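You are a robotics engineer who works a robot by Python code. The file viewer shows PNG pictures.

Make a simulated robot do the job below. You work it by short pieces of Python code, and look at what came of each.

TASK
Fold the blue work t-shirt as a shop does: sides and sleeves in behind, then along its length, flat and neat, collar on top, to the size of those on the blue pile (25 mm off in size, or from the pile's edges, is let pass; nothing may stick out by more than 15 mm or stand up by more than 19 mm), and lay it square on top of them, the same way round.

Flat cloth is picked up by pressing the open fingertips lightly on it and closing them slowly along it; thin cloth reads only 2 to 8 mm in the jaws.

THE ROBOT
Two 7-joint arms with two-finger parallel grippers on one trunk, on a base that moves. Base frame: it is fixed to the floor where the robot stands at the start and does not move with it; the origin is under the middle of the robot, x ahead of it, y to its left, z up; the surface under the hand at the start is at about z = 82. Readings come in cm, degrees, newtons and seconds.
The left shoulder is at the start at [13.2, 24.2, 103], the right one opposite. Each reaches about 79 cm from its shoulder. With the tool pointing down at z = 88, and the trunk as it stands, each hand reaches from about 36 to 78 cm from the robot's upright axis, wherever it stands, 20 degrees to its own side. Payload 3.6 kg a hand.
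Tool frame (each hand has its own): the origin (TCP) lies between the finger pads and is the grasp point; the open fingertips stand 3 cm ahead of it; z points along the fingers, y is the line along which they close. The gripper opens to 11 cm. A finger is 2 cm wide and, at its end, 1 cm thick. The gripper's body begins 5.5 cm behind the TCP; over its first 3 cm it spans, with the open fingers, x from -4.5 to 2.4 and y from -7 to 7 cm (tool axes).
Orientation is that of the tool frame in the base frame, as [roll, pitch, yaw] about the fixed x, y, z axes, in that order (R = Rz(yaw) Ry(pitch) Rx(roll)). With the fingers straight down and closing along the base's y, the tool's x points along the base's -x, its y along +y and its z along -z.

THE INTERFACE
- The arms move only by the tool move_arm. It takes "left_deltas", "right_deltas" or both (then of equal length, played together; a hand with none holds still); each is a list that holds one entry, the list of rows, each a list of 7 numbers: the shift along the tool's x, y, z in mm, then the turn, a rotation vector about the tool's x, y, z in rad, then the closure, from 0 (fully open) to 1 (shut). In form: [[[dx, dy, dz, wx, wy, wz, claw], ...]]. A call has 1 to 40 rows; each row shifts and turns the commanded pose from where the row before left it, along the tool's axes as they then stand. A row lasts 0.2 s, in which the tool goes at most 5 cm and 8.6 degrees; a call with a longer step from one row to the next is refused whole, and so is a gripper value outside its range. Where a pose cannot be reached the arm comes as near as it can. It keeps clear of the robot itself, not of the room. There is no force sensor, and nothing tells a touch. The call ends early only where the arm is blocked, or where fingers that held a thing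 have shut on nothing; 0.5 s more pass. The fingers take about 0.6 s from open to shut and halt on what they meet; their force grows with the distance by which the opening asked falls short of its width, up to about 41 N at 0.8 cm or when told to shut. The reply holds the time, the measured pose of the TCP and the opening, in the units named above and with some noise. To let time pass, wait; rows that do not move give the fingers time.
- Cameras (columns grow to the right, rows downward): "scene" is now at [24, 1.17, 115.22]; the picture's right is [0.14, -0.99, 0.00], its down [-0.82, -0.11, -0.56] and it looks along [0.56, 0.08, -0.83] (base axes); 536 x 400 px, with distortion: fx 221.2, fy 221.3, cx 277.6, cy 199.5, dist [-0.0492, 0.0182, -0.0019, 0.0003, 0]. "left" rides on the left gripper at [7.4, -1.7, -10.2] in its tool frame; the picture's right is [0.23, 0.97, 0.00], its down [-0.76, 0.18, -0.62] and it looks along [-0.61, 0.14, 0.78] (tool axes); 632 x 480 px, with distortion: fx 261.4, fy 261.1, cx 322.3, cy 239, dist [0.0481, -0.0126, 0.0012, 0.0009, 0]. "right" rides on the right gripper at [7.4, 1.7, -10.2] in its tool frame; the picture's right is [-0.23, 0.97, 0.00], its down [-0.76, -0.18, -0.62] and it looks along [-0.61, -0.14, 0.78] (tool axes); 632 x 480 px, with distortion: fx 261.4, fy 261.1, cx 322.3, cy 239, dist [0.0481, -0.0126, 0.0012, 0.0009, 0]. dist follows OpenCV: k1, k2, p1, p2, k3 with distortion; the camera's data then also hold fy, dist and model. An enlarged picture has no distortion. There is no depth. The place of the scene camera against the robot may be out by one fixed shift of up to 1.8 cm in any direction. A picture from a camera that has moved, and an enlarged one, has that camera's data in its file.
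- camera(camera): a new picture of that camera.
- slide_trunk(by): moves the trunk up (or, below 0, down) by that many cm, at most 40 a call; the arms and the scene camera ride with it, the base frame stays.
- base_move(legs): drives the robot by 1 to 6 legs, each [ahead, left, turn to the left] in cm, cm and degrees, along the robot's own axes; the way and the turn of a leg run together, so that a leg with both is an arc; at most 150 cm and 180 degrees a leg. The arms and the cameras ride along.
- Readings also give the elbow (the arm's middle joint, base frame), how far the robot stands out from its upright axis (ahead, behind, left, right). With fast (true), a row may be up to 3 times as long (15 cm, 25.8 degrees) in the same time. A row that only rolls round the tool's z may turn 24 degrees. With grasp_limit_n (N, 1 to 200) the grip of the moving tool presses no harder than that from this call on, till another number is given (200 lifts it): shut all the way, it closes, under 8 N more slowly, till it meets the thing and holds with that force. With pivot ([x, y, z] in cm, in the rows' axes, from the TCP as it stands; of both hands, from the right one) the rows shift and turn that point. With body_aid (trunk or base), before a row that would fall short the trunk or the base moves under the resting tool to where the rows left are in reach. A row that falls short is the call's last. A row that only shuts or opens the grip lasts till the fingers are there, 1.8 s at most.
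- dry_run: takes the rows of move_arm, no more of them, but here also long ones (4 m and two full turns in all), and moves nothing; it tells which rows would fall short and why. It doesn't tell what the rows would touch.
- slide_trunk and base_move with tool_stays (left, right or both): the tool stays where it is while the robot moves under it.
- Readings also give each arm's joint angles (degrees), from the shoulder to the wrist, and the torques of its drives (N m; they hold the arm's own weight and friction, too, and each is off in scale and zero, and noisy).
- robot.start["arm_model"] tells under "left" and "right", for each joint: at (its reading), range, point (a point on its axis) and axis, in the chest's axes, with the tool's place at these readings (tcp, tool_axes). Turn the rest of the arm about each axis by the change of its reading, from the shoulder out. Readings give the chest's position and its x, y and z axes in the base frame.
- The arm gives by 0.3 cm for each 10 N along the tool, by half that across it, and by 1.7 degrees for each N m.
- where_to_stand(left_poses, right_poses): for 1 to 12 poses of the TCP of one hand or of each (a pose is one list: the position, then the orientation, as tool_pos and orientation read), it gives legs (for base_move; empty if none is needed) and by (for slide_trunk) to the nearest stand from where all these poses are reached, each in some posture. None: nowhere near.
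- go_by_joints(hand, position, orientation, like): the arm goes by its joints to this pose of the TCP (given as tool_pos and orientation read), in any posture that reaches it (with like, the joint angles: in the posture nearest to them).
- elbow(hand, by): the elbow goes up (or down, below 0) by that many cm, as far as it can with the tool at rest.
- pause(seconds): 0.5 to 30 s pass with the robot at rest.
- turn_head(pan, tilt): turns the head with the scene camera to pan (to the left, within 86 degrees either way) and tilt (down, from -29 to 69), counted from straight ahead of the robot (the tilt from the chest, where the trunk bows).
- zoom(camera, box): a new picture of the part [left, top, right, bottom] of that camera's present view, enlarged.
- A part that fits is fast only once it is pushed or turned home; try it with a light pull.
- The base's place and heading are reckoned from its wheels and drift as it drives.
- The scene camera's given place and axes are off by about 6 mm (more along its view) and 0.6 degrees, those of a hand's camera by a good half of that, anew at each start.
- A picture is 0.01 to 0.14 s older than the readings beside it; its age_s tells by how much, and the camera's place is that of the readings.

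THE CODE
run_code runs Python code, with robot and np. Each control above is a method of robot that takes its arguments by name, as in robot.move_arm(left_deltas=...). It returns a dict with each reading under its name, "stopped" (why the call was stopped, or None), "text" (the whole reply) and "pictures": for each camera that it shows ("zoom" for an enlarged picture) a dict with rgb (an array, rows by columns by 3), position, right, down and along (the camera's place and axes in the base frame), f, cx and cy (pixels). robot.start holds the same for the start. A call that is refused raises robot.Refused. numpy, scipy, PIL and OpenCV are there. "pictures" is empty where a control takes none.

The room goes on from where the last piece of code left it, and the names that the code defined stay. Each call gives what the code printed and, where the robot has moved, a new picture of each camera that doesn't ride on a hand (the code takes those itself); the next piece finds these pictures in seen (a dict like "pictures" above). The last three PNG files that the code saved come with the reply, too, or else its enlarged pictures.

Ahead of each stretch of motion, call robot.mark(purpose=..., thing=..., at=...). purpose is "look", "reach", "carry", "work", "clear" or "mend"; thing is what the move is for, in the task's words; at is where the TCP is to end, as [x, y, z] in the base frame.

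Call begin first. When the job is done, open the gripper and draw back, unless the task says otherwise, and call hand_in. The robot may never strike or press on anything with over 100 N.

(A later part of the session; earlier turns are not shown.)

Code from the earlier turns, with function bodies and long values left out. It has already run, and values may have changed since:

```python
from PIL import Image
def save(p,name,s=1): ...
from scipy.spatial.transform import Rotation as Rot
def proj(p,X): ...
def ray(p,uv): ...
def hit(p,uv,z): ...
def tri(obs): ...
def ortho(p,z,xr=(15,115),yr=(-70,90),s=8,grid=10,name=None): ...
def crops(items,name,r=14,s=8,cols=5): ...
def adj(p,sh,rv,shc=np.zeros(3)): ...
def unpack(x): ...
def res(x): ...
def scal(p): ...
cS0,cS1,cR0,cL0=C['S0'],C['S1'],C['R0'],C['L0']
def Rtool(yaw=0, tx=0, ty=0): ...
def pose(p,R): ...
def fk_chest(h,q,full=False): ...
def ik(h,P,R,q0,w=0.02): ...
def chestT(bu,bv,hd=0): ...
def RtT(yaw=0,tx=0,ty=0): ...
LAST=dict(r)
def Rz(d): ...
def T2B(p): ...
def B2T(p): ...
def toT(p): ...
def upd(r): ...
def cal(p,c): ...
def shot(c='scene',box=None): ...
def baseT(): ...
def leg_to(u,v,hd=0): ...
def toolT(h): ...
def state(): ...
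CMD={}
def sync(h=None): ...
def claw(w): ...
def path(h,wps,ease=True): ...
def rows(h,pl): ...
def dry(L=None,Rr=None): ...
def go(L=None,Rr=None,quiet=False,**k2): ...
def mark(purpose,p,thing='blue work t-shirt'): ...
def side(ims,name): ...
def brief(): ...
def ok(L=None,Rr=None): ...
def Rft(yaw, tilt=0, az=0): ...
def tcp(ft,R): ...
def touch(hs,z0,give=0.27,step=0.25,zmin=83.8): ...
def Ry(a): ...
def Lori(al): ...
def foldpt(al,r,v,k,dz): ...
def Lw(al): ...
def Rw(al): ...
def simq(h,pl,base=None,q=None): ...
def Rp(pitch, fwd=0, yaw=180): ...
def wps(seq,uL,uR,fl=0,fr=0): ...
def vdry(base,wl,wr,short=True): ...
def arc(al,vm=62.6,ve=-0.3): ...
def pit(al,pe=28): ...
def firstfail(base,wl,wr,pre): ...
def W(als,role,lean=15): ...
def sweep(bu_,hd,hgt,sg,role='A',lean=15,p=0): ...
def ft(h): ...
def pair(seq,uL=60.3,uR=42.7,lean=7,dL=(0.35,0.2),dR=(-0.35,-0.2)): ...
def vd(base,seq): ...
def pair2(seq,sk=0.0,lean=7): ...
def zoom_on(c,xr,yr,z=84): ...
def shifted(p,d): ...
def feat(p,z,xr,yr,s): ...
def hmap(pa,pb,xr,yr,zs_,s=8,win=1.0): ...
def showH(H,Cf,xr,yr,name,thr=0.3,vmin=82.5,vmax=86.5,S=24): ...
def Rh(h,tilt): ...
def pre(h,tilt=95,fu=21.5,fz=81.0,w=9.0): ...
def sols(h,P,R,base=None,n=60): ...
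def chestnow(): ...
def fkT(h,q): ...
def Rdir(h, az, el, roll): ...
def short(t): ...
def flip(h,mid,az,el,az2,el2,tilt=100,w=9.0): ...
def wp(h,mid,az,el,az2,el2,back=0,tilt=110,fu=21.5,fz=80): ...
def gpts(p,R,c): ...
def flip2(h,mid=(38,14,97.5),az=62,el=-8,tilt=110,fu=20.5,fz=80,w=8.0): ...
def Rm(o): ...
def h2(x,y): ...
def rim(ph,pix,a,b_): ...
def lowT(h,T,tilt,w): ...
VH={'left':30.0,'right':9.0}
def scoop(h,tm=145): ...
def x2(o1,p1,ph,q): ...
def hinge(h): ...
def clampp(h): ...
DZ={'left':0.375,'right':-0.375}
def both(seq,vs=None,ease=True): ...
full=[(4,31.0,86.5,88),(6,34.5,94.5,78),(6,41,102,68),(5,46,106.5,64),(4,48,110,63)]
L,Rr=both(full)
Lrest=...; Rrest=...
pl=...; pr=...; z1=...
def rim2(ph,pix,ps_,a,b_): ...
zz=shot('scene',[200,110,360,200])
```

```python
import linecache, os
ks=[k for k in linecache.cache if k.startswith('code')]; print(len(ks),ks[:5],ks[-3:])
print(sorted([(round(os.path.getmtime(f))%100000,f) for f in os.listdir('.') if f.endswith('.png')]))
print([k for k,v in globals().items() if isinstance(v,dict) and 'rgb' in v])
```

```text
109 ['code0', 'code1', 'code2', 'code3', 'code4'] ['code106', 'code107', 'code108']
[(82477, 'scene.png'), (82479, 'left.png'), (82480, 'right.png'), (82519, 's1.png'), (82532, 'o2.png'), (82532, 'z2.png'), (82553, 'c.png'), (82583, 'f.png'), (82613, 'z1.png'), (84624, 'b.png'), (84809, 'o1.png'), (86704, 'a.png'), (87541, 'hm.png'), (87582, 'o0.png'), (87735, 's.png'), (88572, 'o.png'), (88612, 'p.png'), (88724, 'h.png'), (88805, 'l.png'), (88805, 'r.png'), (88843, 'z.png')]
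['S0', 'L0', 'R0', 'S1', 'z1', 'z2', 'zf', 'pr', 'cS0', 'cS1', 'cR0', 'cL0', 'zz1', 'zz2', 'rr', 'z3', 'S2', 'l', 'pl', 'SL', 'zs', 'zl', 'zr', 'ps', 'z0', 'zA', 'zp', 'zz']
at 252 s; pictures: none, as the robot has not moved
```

```python
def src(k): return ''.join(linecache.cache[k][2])
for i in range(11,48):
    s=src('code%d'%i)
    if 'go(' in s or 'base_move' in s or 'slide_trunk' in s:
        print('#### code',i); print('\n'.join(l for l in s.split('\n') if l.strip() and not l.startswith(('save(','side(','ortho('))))
Image.open('o2.png').save('old1.png'); Image.open('b.png').save('old2.png'); Image.open('a.png').save('old3.png')
```

```text
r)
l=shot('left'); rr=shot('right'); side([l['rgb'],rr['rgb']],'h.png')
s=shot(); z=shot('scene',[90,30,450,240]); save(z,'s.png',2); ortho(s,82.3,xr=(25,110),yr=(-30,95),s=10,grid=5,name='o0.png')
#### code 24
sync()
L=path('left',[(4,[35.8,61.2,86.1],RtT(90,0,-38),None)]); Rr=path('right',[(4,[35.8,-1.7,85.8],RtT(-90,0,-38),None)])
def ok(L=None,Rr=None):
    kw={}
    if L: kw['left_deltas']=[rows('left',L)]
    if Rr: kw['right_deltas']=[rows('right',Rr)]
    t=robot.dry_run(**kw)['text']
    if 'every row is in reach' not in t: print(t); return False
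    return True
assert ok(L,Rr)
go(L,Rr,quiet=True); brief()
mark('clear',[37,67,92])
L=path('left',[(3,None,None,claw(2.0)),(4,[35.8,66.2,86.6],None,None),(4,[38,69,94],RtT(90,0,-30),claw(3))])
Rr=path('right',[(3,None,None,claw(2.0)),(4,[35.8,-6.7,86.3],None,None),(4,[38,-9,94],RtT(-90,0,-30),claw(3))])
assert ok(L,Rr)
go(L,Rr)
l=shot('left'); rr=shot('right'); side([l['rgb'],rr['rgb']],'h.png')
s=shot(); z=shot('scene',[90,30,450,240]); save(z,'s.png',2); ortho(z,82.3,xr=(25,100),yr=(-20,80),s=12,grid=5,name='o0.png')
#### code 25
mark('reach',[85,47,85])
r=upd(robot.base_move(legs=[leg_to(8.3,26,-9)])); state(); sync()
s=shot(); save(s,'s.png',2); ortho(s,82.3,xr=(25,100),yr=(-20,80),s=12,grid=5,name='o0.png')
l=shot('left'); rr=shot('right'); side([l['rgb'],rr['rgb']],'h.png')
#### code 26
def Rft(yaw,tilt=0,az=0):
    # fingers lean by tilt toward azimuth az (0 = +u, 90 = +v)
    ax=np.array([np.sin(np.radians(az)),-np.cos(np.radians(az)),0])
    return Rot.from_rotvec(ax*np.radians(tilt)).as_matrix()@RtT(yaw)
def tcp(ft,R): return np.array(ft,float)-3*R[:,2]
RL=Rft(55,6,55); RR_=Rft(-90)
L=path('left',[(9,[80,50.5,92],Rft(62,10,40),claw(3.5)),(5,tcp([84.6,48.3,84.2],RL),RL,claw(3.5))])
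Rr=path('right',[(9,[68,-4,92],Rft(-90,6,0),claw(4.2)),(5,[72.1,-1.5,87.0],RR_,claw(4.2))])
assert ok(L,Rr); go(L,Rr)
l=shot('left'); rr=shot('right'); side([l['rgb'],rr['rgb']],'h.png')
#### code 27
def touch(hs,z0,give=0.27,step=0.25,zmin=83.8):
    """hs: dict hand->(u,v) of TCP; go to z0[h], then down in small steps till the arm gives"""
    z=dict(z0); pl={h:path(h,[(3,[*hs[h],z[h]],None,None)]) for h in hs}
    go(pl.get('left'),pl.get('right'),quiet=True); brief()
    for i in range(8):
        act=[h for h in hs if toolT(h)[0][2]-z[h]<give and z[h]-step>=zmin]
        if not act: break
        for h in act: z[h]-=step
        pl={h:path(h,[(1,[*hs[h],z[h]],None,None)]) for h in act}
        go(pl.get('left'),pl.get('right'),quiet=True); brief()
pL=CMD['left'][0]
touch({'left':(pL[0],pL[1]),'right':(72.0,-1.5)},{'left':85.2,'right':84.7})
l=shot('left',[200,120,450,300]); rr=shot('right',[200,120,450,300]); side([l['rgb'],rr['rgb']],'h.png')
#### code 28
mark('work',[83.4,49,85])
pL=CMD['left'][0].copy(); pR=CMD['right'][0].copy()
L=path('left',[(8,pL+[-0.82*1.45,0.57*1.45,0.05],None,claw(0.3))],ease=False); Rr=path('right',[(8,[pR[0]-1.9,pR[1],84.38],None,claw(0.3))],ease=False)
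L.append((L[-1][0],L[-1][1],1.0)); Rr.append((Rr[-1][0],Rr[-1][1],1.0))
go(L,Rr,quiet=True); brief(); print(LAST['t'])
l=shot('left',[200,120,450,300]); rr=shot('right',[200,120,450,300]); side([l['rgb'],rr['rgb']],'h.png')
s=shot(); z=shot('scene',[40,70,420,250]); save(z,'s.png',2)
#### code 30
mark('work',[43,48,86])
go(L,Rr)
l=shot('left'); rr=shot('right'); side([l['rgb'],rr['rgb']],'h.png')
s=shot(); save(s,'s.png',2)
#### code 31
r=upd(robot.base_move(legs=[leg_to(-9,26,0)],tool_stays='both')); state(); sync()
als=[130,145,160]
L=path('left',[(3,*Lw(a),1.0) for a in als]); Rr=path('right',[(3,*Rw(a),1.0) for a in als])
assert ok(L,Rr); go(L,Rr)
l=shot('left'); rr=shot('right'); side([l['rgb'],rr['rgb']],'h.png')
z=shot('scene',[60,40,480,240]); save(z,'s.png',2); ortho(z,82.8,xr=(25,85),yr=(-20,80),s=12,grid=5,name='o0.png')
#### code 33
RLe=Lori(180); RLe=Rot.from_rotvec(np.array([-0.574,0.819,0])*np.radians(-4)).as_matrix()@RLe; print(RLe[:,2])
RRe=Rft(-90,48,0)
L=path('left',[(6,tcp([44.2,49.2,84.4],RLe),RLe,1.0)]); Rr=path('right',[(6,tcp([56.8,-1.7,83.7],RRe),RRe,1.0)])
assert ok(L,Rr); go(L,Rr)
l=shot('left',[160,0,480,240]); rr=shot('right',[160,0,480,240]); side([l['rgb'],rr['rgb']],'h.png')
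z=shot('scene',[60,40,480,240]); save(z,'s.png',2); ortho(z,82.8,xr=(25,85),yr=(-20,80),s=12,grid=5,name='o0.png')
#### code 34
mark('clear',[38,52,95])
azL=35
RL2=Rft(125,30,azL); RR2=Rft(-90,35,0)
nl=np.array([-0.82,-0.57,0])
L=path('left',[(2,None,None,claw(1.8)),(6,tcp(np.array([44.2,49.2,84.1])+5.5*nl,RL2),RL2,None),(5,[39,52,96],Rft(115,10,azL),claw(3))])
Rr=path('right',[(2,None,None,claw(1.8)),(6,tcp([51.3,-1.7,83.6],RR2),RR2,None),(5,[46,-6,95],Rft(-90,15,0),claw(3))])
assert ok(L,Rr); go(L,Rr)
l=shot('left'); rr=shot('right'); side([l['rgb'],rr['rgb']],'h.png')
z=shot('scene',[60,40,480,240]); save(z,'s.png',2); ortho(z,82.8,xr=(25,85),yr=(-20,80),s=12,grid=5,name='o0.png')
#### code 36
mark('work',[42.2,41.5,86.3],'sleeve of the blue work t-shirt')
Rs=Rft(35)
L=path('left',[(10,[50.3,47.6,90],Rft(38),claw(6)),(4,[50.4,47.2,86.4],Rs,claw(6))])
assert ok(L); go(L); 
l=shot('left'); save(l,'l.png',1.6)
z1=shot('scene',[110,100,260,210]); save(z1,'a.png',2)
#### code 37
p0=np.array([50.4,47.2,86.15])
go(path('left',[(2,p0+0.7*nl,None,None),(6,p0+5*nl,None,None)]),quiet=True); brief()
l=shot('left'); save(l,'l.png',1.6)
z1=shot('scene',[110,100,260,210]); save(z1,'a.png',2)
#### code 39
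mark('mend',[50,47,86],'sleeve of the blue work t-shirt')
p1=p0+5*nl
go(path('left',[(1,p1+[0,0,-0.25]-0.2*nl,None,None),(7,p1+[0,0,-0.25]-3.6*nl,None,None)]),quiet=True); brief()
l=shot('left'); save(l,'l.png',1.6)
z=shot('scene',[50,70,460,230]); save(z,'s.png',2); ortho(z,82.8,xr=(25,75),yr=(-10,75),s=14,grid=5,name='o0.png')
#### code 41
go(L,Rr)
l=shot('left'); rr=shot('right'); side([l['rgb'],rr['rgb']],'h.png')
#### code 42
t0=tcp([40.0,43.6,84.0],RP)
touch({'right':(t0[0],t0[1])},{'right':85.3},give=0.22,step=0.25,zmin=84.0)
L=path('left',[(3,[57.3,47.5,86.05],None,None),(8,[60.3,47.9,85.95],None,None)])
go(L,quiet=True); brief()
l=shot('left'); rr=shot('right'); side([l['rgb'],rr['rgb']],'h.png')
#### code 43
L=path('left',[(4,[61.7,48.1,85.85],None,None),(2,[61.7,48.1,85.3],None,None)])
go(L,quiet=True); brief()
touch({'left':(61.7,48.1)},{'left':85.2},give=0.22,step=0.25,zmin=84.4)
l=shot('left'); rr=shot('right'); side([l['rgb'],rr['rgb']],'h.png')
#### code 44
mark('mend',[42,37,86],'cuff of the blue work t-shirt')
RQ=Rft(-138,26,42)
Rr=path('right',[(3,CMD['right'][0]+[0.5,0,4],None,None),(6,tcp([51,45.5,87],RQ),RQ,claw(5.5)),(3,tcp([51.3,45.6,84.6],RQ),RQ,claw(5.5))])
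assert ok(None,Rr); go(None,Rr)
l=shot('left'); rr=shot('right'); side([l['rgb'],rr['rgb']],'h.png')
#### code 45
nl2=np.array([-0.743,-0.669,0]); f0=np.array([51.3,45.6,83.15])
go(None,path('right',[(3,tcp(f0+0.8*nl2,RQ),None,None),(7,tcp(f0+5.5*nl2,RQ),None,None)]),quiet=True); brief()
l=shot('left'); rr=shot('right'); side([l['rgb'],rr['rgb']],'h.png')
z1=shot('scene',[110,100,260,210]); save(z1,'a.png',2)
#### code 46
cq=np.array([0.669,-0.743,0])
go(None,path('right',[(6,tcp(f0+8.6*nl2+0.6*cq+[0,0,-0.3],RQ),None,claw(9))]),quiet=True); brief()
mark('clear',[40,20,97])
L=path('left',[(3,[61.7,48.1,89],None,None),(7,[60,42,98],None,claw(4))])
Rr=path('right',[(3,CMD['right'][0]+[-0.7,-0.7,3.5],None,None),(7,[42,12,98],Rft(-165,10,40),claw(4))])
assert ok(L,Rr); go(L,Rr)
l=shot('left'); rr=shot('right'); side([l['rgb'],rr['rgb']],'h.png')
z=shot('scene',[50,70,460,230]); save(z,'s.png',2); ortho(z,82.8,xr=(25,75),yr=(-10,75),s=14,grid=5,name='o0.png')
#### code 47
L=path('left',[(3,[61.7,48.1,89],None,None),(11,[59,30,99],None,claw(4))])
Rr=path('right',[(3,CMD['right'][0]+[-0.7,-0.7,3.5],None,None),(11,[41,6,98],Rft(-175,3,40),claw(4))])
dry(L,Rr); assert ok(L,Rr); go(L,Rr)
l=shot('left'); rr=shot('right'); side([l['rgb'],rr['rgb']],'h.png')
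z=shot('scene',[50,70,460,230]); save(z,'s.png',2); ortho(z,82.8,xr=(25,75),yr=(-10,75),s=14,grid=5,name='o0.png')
at 252 s; pictures: old1.png, old2.png, old3.png
```

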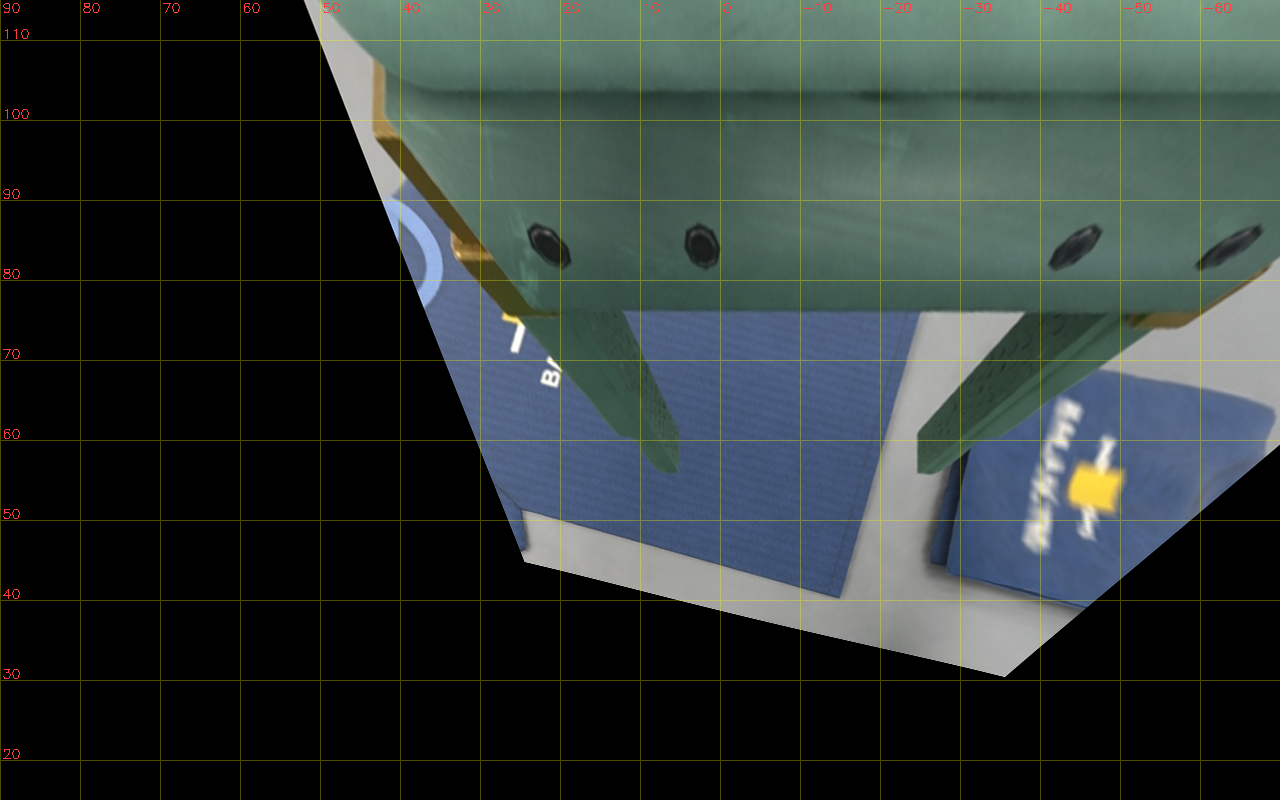

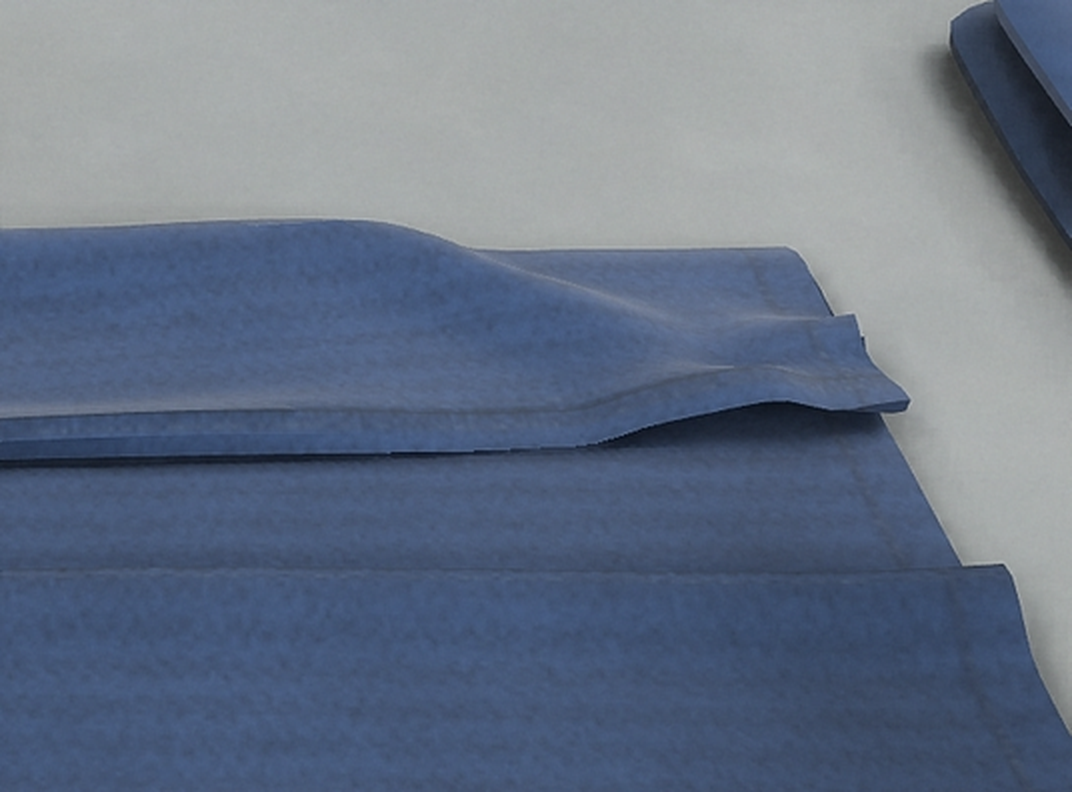

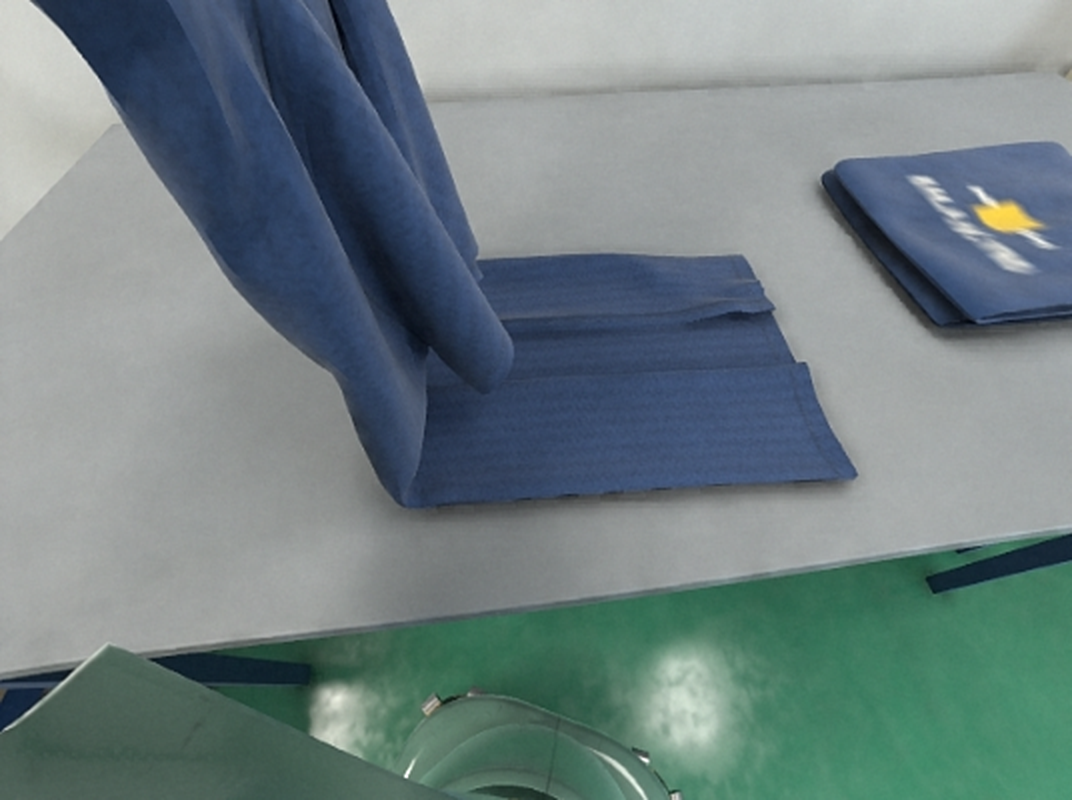

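```python
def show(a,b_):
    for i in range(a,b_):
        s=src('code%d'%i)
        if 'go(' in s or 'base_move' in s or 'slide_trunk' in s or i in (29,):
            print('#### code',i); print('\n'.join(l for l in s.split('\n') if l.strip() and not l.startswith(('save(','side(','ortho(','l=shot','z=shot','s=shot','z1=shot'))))
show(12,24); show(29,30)
ortho(toT(cS0) if 'position' in cS0 else cS0,82.2,(25,110),(-20,85),9,5,name='old1.png')
Image.open('o1.png').save('old2.png')
```

```text
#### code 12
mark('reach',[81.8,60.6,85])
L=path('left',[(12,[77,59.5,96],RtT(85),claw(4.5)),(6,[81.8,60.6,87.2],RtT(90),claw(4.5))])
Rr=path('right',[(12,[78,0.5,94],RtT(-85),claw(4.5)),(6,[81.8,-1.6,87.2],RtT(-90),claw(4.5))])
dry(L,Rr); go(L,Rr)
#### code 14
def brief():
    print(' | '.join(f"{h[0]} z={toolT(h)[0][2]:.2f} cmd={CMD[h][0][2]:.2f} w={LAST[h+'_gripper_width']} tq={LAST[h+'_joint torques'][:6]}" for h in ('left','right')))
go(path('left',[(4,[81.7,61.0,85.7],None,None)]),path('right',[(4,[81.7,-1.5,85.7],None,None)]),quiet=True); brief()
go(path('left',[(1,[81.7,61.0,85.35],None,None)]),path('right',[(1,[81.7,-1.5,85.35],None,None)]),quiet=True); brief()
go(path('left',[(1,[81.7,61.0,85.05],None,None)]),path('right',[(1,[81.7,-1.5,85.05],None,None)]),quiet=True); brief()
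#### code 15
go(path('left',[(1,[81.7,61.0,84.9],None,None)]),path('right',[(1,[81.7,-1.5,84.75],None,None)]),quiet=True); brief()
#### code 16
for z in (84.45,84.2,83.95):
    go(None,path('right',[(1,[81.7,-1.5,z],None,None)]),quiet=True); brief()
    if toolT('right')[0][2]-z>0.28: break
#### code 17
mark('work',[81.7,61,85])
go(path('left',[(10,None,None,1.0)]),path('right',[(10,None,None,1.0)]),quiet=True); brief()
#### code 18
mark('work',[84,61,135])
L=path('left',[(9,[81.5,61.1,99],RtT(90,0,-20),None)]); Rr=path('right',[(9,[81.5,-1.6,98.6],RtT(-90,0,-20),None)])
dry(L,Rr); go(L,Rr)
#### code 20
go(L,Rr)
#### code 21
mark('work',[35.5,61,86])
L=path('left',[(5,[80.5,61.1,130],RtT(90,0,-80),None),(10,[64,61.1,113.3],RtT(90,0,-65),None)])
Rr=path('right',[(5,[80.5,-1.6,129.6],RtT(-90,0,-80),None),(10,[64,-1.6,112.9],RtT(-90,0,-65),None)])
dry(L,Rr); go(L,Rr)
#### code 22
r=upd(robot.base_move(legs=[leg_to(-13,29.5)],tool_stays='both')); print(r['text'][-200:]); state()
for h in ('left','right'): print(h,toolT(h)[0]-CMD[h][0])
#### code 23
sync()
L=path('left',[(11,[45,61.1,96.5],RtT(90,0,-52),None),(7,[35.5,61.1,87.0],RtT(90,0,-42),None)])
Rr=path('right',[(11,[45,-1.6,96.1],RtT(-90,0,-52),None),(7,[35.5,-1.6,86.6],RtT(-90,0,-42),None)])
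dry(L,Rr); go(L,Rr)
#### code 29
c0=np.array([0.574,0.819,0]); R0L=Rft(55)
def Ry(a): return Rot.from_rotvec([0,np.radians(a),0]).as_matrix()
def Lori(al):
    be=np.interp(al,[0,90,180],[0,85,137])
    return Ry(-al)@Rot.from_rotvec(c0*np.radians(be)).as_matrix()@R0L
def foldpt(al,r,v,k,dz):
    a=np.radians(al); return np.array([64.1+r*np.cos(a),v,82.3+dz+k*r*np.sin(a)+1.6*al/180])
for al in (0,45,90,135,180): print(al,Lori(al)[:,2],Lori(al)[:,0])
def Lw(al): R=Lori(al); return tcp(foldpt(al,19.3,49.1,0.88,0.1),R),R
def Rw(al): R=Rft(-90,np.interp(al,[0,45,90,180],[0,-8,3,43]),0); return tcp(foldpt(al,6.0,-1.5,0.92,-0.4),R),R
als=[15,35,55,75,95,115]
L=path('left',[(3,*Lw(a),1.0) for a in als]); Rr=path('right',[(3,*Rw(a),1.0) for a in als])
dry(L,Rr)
at 252 s; pictures: old1.png, old2.png
```

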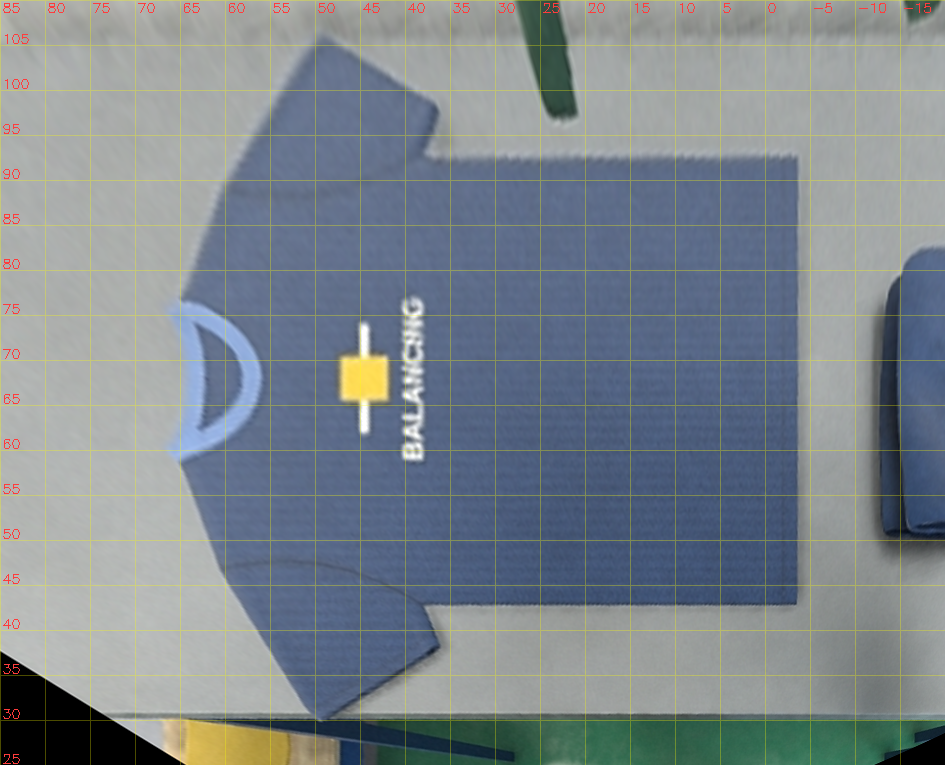

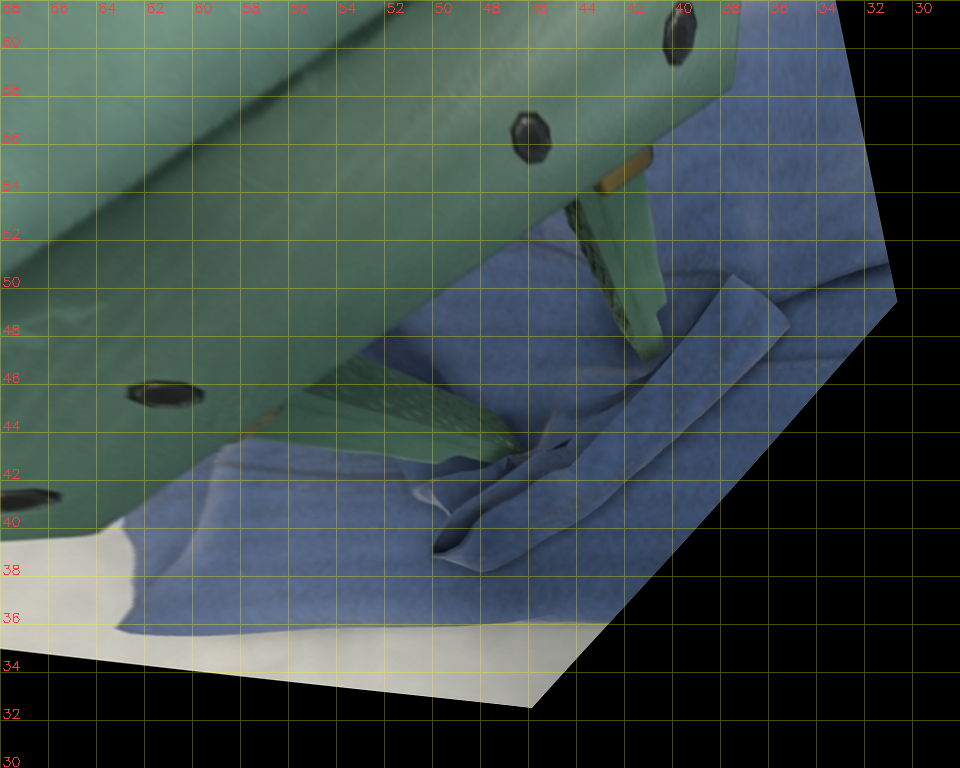

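```python
L,Rr=both([(10,55,118.5,72)])
dry(L,Rr)
mark('mend',L[-1][0])
if ok(L,Rr):
    go(L,Rr,quiet=True); brief()
    pl=shot('left'); pr=shot('right'); side([pl['rgb'],pr['rgb']],'h.png')
    z1=shot('scene',[150,0,410,195]); save(z1,'z.png',2)
```

```text
left_deltas 10 max step 13.4 0.9
right_deltas 10 max step 13.4 0.9
every row is in reach
l z=119.71 cmd=119.80 w=0.71 tq=[24.69, -1.09, 2.2, 3.43, -0.23, 0.61] | r z=118.93 cmd=119.05 w=0.86 tq=[18.16, -0.45, 1.51, 4.29, -0.35, 0.62]
at 256 s; pictures: scene, h.png, z.png
```

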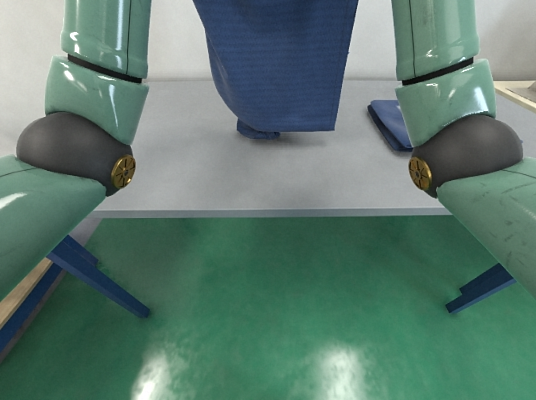

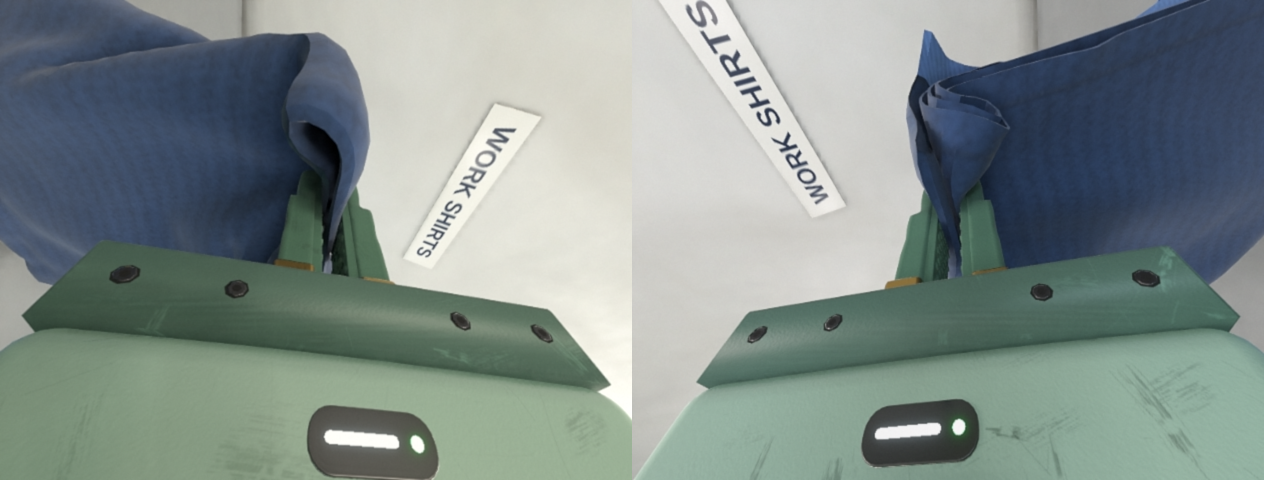

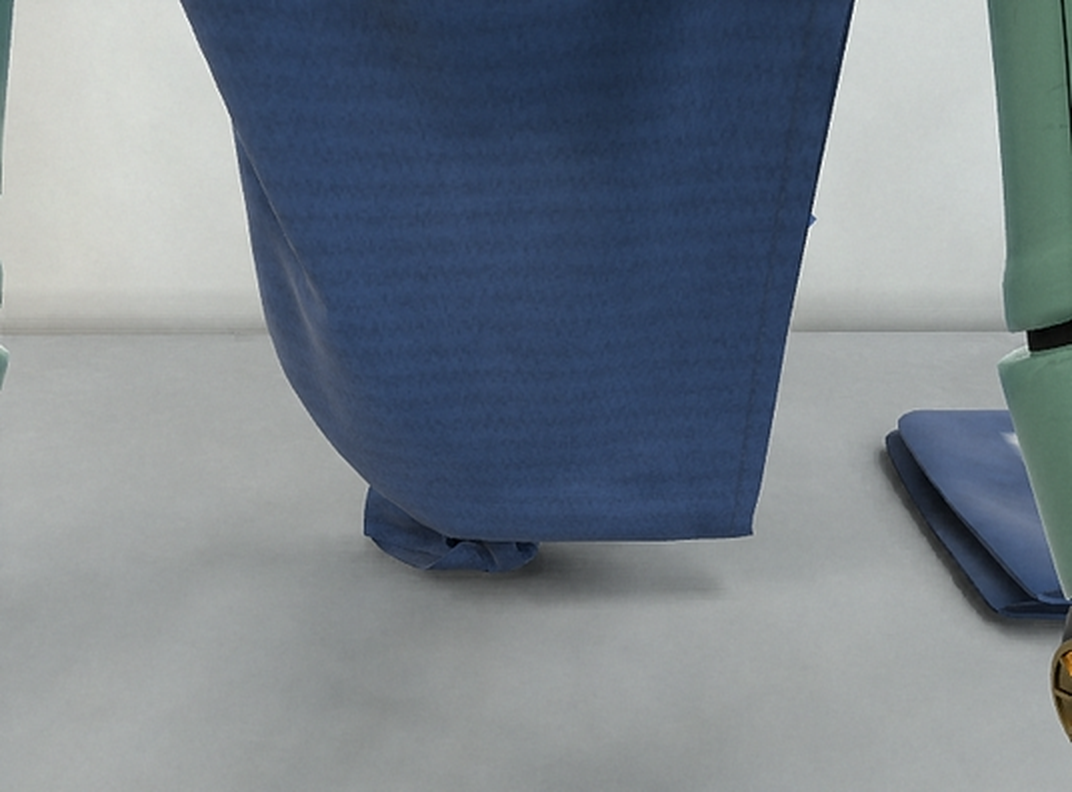

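```python
def Rroll(h,tilt,roll):
    "roll 0: camera outward; positive roll about +tool z"
    return Rh(h,tilt)@Rot.from_rotvec([0,0,np.radians(roll)]).as_matrix()
def vdr(wl,wr):
    kw={}
    if wl: kw['left_deltas']=[rows('left',[(tcp(p,R),R,0.5) for p,R in wl])]
    if wr: kw['right_deltas']=[rows('right',[(tcp(p,R),R,0.5) for p,R in wr])]
    return short(robot.dry_run(**kw)['text']).replace('\n',' | ')
for sh in (8,12):
  for bk in (0,6):
    vl,vr=30+sh,9+sh
    l=lambda u,v,z,t,r=0:(np.array([u+bk,v,z]),Rroll('left',t,r)); r_=lambda u,v,z,t:(np.array([u+bk,v,z]),Rh('right',t))
    for rl in (0,180):
        wl=[l(62-bk,vl,122,88),l(46,vl,99,90),l(30.35,vl,83,90),l(22,vl,82,95),l(22,vl-11,81,105,rl/2),l(22,vr,80,115,rl),l(28,vr,81.5,115,rl),l(30.3,vr,83,90,rl),l(31,vr+9,98,88,rl-40),l(31,vr+9,98,88,rl-40),l(31,vr+9,98,88,rl-40),l(36,vr+29,110,88,rl-100),l(40,vr+55,108,88,rl-180)]
        wr=[r_(62-bk,vr,122,88),r_(46,vr,99,90),r_(30.35,vr,82,90),r_(22,vr,81,95),r_(22,vr-11,80,105),r_(22,vr-22,78,115),r_(22,vr-22,78,115),r_(22,vr-22,78,115),r_(23,vr-10,76,130),r_(27.3,vr,79,145),r_(30.3,vr,82,90),r_(33,vr,92,90),r_(40,vr-2,107,88)]
        print(sh,bk,rl,vdr(wl,wr))
```

```text
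8 0 0 left hand would fall short: row 12.. (row 12: joint 4 at its end (1 is at the shoulder); short by 18.2 cm and 46.0 degrees) | right hand would fall short: row 4 (row 4: the arm would meet the robot's body; short by 0.8 cm and 0.0 degrees)
8 0 180 left hand would fall short: row 12.. (row 12: joint 4 at its end (1 is at the shoulder); short by 18.2 cm and 46.0 degrees) | right hand would fall short: row 4 (row 4: the arm would meet the robot's body; short by 0.8 cm and 0.0 degrees)
8 6 0 every row is in reach
8 6 180 every row is in reach
12 0 0 left hand would fall short: row 9.. (row 9: joint 4 at its end (1 is at the shoulder); short by 0.9 cm and 2.0 degrees) | right hand would fall short: row 4 (row 4: the arm would meet the robot's body; short by 0.8 cm and 0.0 degrees)
12 0 180 left hand would fall short: row 9.. (row 9: joint 4 at its end (1 is at the shoulder); short by 0.9 cm and 2.0 degrees) | right hand would fall short: row 4.. (row 4: the arm would meet the robot's body; short by 0.8 cm and 0.0 degrees)
12 6 0 every row is in reach
12 6 180 every row is in reach
at 256 s; pictures: scene
```

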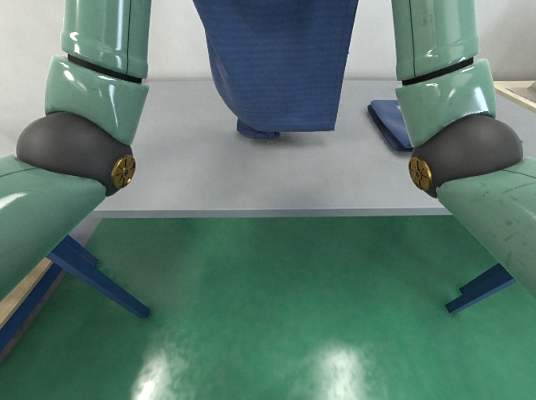

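```python
VH={'left':38.0,'right':17.0}
L,Rr=both([(9,64,121.5,90),(6,60.5,110,90),(7,49,97.5,90)])
dry(L,Rr)
mark('mend',[27.35,38,83])
if ok(L,Rr):
    go(L,Rr,quiet=True); brief()
    z1=shot('scene',[100,40,400,265]); save(z1,'z.png',2)
```

```text
left_deltas 22 max step 27.6 2.0
right_deltas 22 max step 27.6 2.0
every row is in reach
l z=97.78 cmd=97.88 w=0.71 tq=[19.48, 0.42, 3.47, 3.94, -0.3, 0.73] | r z=97.04 cmd=97.12 w=0.84 tq=[15.43, -3.17, 3.33, 5.07, -0.81, 0.28]
at 261 s; pictures: scene, z.png
```

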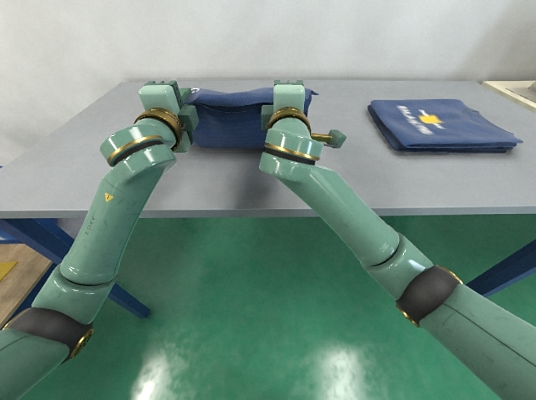

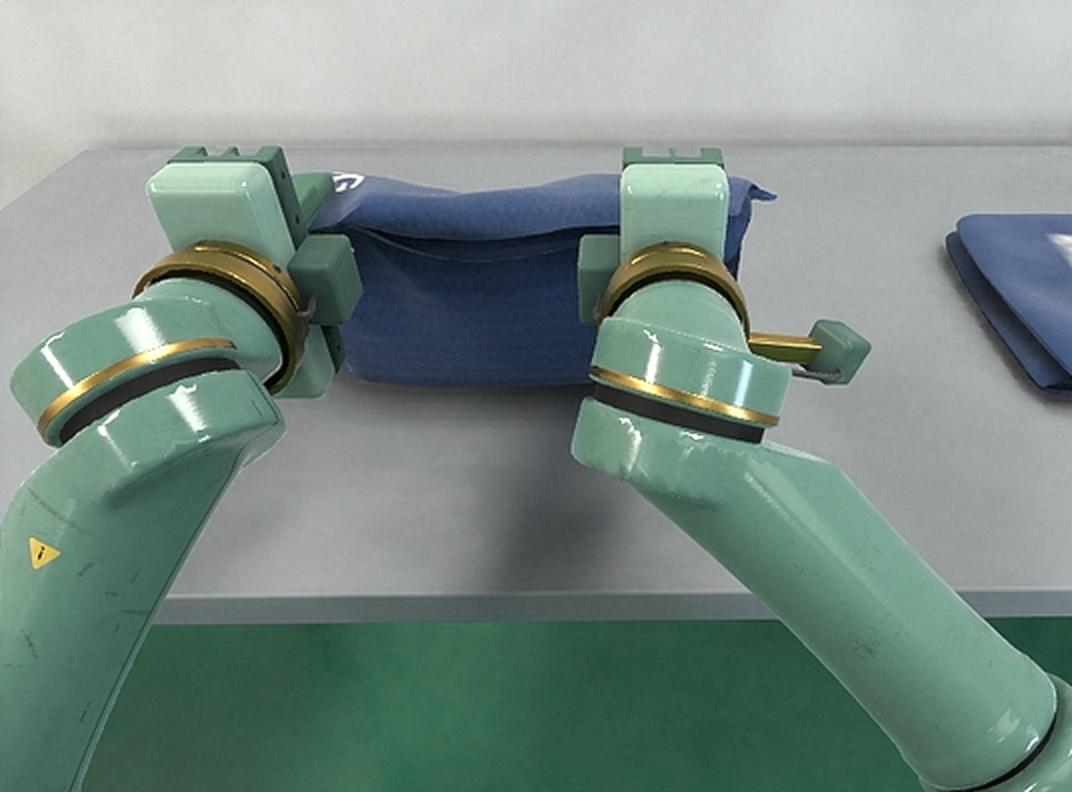

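```python
bu,bv,bh=baseT()
r=upd(robot.base_move(legs=[leg_to(bu-7,bv,0)])); sync()
for h in CMD: CMD[h]=(CMD[h][0],CMD[h][1],1.0)
print(baseT(),ft('left'),ft('right'))
L,Rr=both([(5,35,91,90),(4,31,85.8,90),(3,30.1,82.9,90)])
if ok(L,Rr):
    go(L,Rr,quiet=True); brief()
    z1=zoom_on('scene',(20,80),(0,52),83); save(z1,'z.png',2)
    pl=shot('left'); pr=shot('right'); side([pl['rgb'],pr['rgb']],'h.png')
    ortho(z1,83,(20,85),(0,55),14,5,name='o.png')
```

```text
(np.float64(-30.332375933203902), np.float64(19.279415713314368), np.float64(-0.29999999999999716)) [42.08 38.02 97.65] [42.19 17.03 96.91]
l z=83.39 cmd=83.28 w=0.71 tq=[9.92, 1.16, 2.54, 5.0, -0.28, 0.48] | r z=82.58 cmd=82.53 w=0.84 tq=[9.65, -3.52, 2.23, 6.06, -0.86, 0.19]
at 266 s; pictures: scene, z.png, h.png, o.png
```

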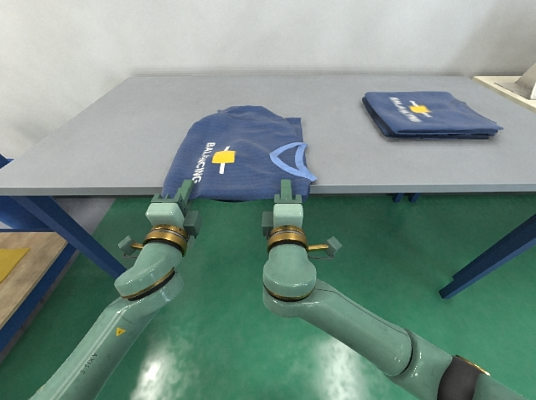

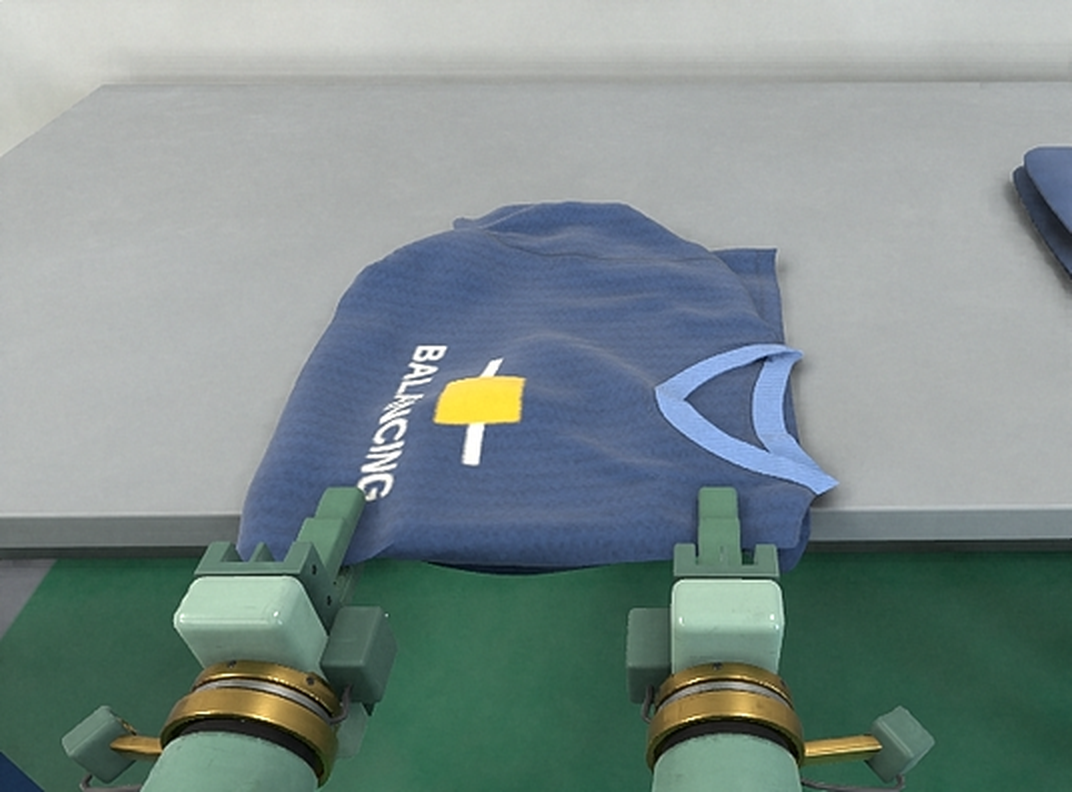

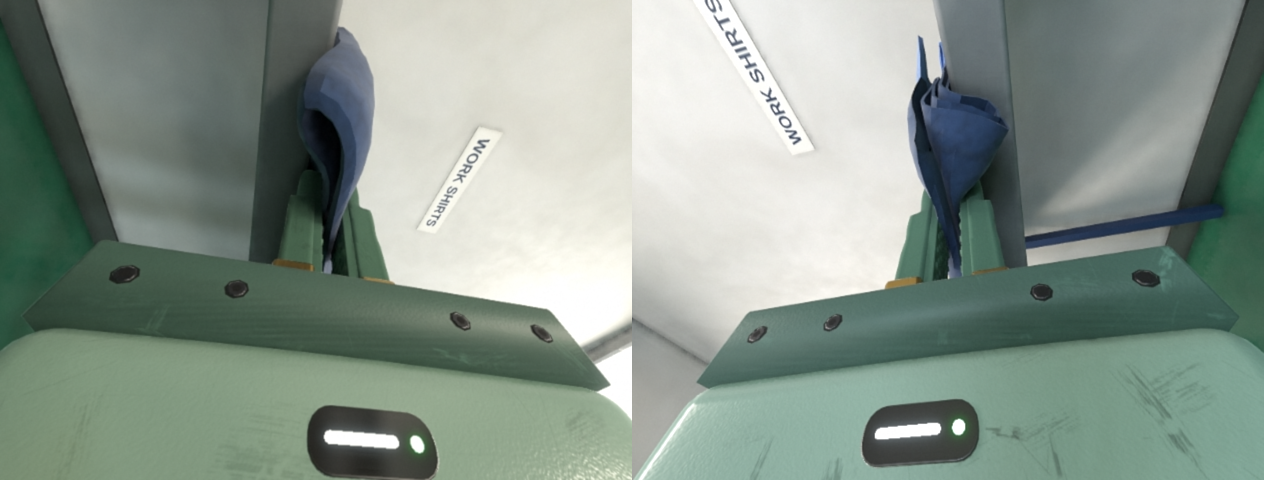

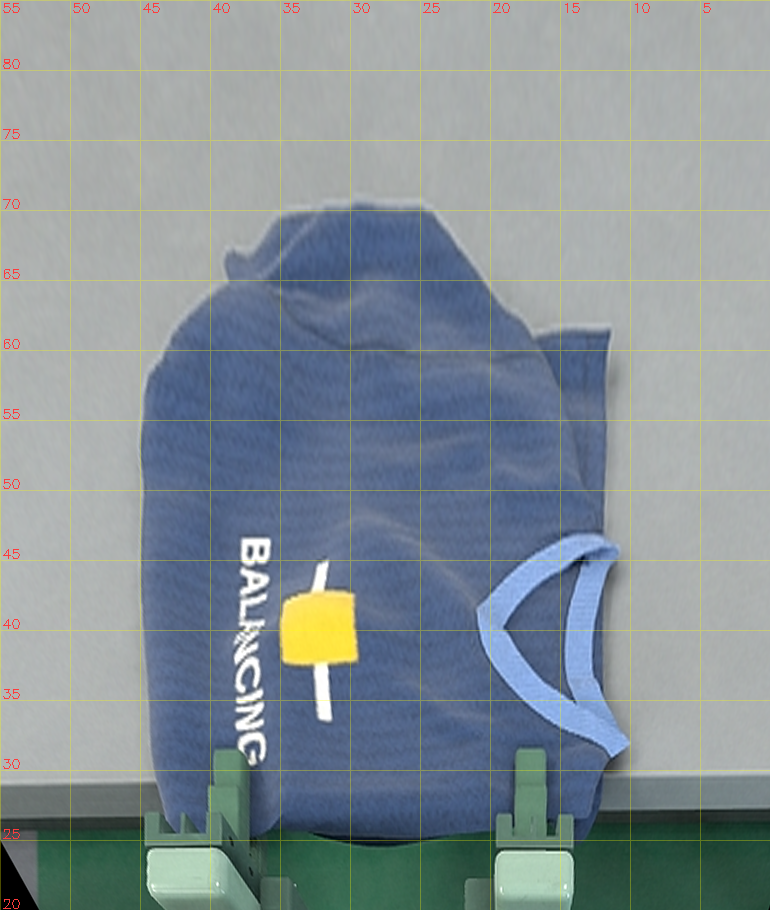

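```python
def lowR(T,R,w):
    up=R[:,1]*np.sign(R[2,1]); return np.array(T,float)+up*w/2-3*R[:,2], R, claw(w)
Rl0=Rh('left',90); Rr0=Rh('right',90)
L=path('left',[(3,*lowR([30.1,38,82.7],Rl0,3.0)),(5,*lowR([22.5,38,81.5],Rh('left',95),3.0)),(6,tcp([19.5,29,82],Rroll('left',102,90)),Rroll('left',102,90),claw(4)),(6,*lowR([22.3,16.5,79.0],Rroll('left',110,180),5))])
Rr=path('right',[(3,*lowR([30.1,17,81.9],Rr0,3.0)),(5,*lowR([22.5,17,80.7],Rh('right',95),3.0)),(6,tcp([20.5,5,80],Rh('right',108)),Rh('right',108),claw(5)),(6,*lowR([23,-4,75],Rh('right',120),6.5))])
dry(L,Rr)
```

```text
left_deltas 20 max step 24.3 15.0
right_deltas 20 max step 27.1 2.2
every row is in reach
at 266 s; pictures: scene
```

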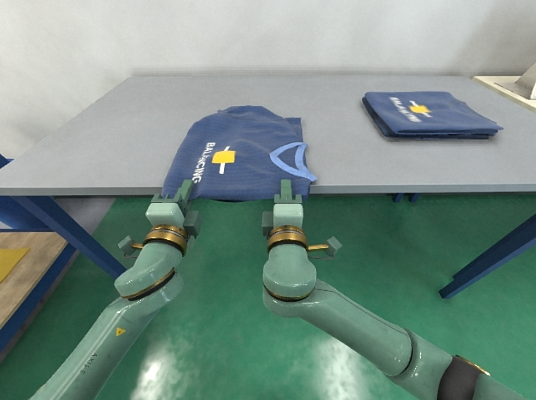

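```python
L=path('left',[(3,*lowR([30.1,38,82.6],Rl0,3.0)),(5,*lowR([23.0,38,80.5],Rh('left',95),3.5)),(11,tcp([19.5,28,82],Rroll('left',102,90)),Rroll('left',102,90),claw(4)),(11,*lowR([22.3,16.5,79.0],Rroll('left',110,180),5))])
Rr=path('right',[(3,*lowR([30.1,17,81.8],Rr0,3.0)),(5,*lowR([23.0,17,79.7],Rh('right',95),3.5)),(11,tcp([20.5,4,80],Rh('right',108)),Rh('right',108),claw(5)),(11,*lowR([23,-4,75],Rh('right',120),6.5))])
dry(L,Rr)
print(min((gpts(*a)[:,1].min()-gpts(*b_)[:,1].max()) for a,b_ in zip(L,Rr)))
mark('mend',L[-1][0],'shoulder of the blue work t-shirt')
if ok(L,Rr):
    go(L,Rr,quiet=True); brief(); print(LAST['left_joint angles'],LAST['right_joint angles'])
    z1=zoom_on('scene',(16,50),(-5,48),83); save(z1,'z.png',2)
    pl=shot('left'); pr=shot('right'); save(pl,'l.png',2); save(pr,'r.png',2)
```

```text
left_deltas 30 max step 21.0 8.2
right_deltas 30 max step 21.3 1.2
every row is in reach
6.499999999999997
l z=80.42 cmd=80.32 w=4.91 tq=[8.2, -6.82, 1.6, 5.27, -0.44, 0.07] | r z=76.42 cmd=76.31 w=6.51 tq=[5.6, 4.97, 3.52, 5.7, -0.62, -0.49]
[29.0, 4.4, -67.0, 98.7, -74.2, -79.1, -158.6] [23.7, 44.4, -59.2, 105.7, -78.5, -87.0, 61.2]
at 273 s; pictures: scene, z.png, l.png, r.png
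```

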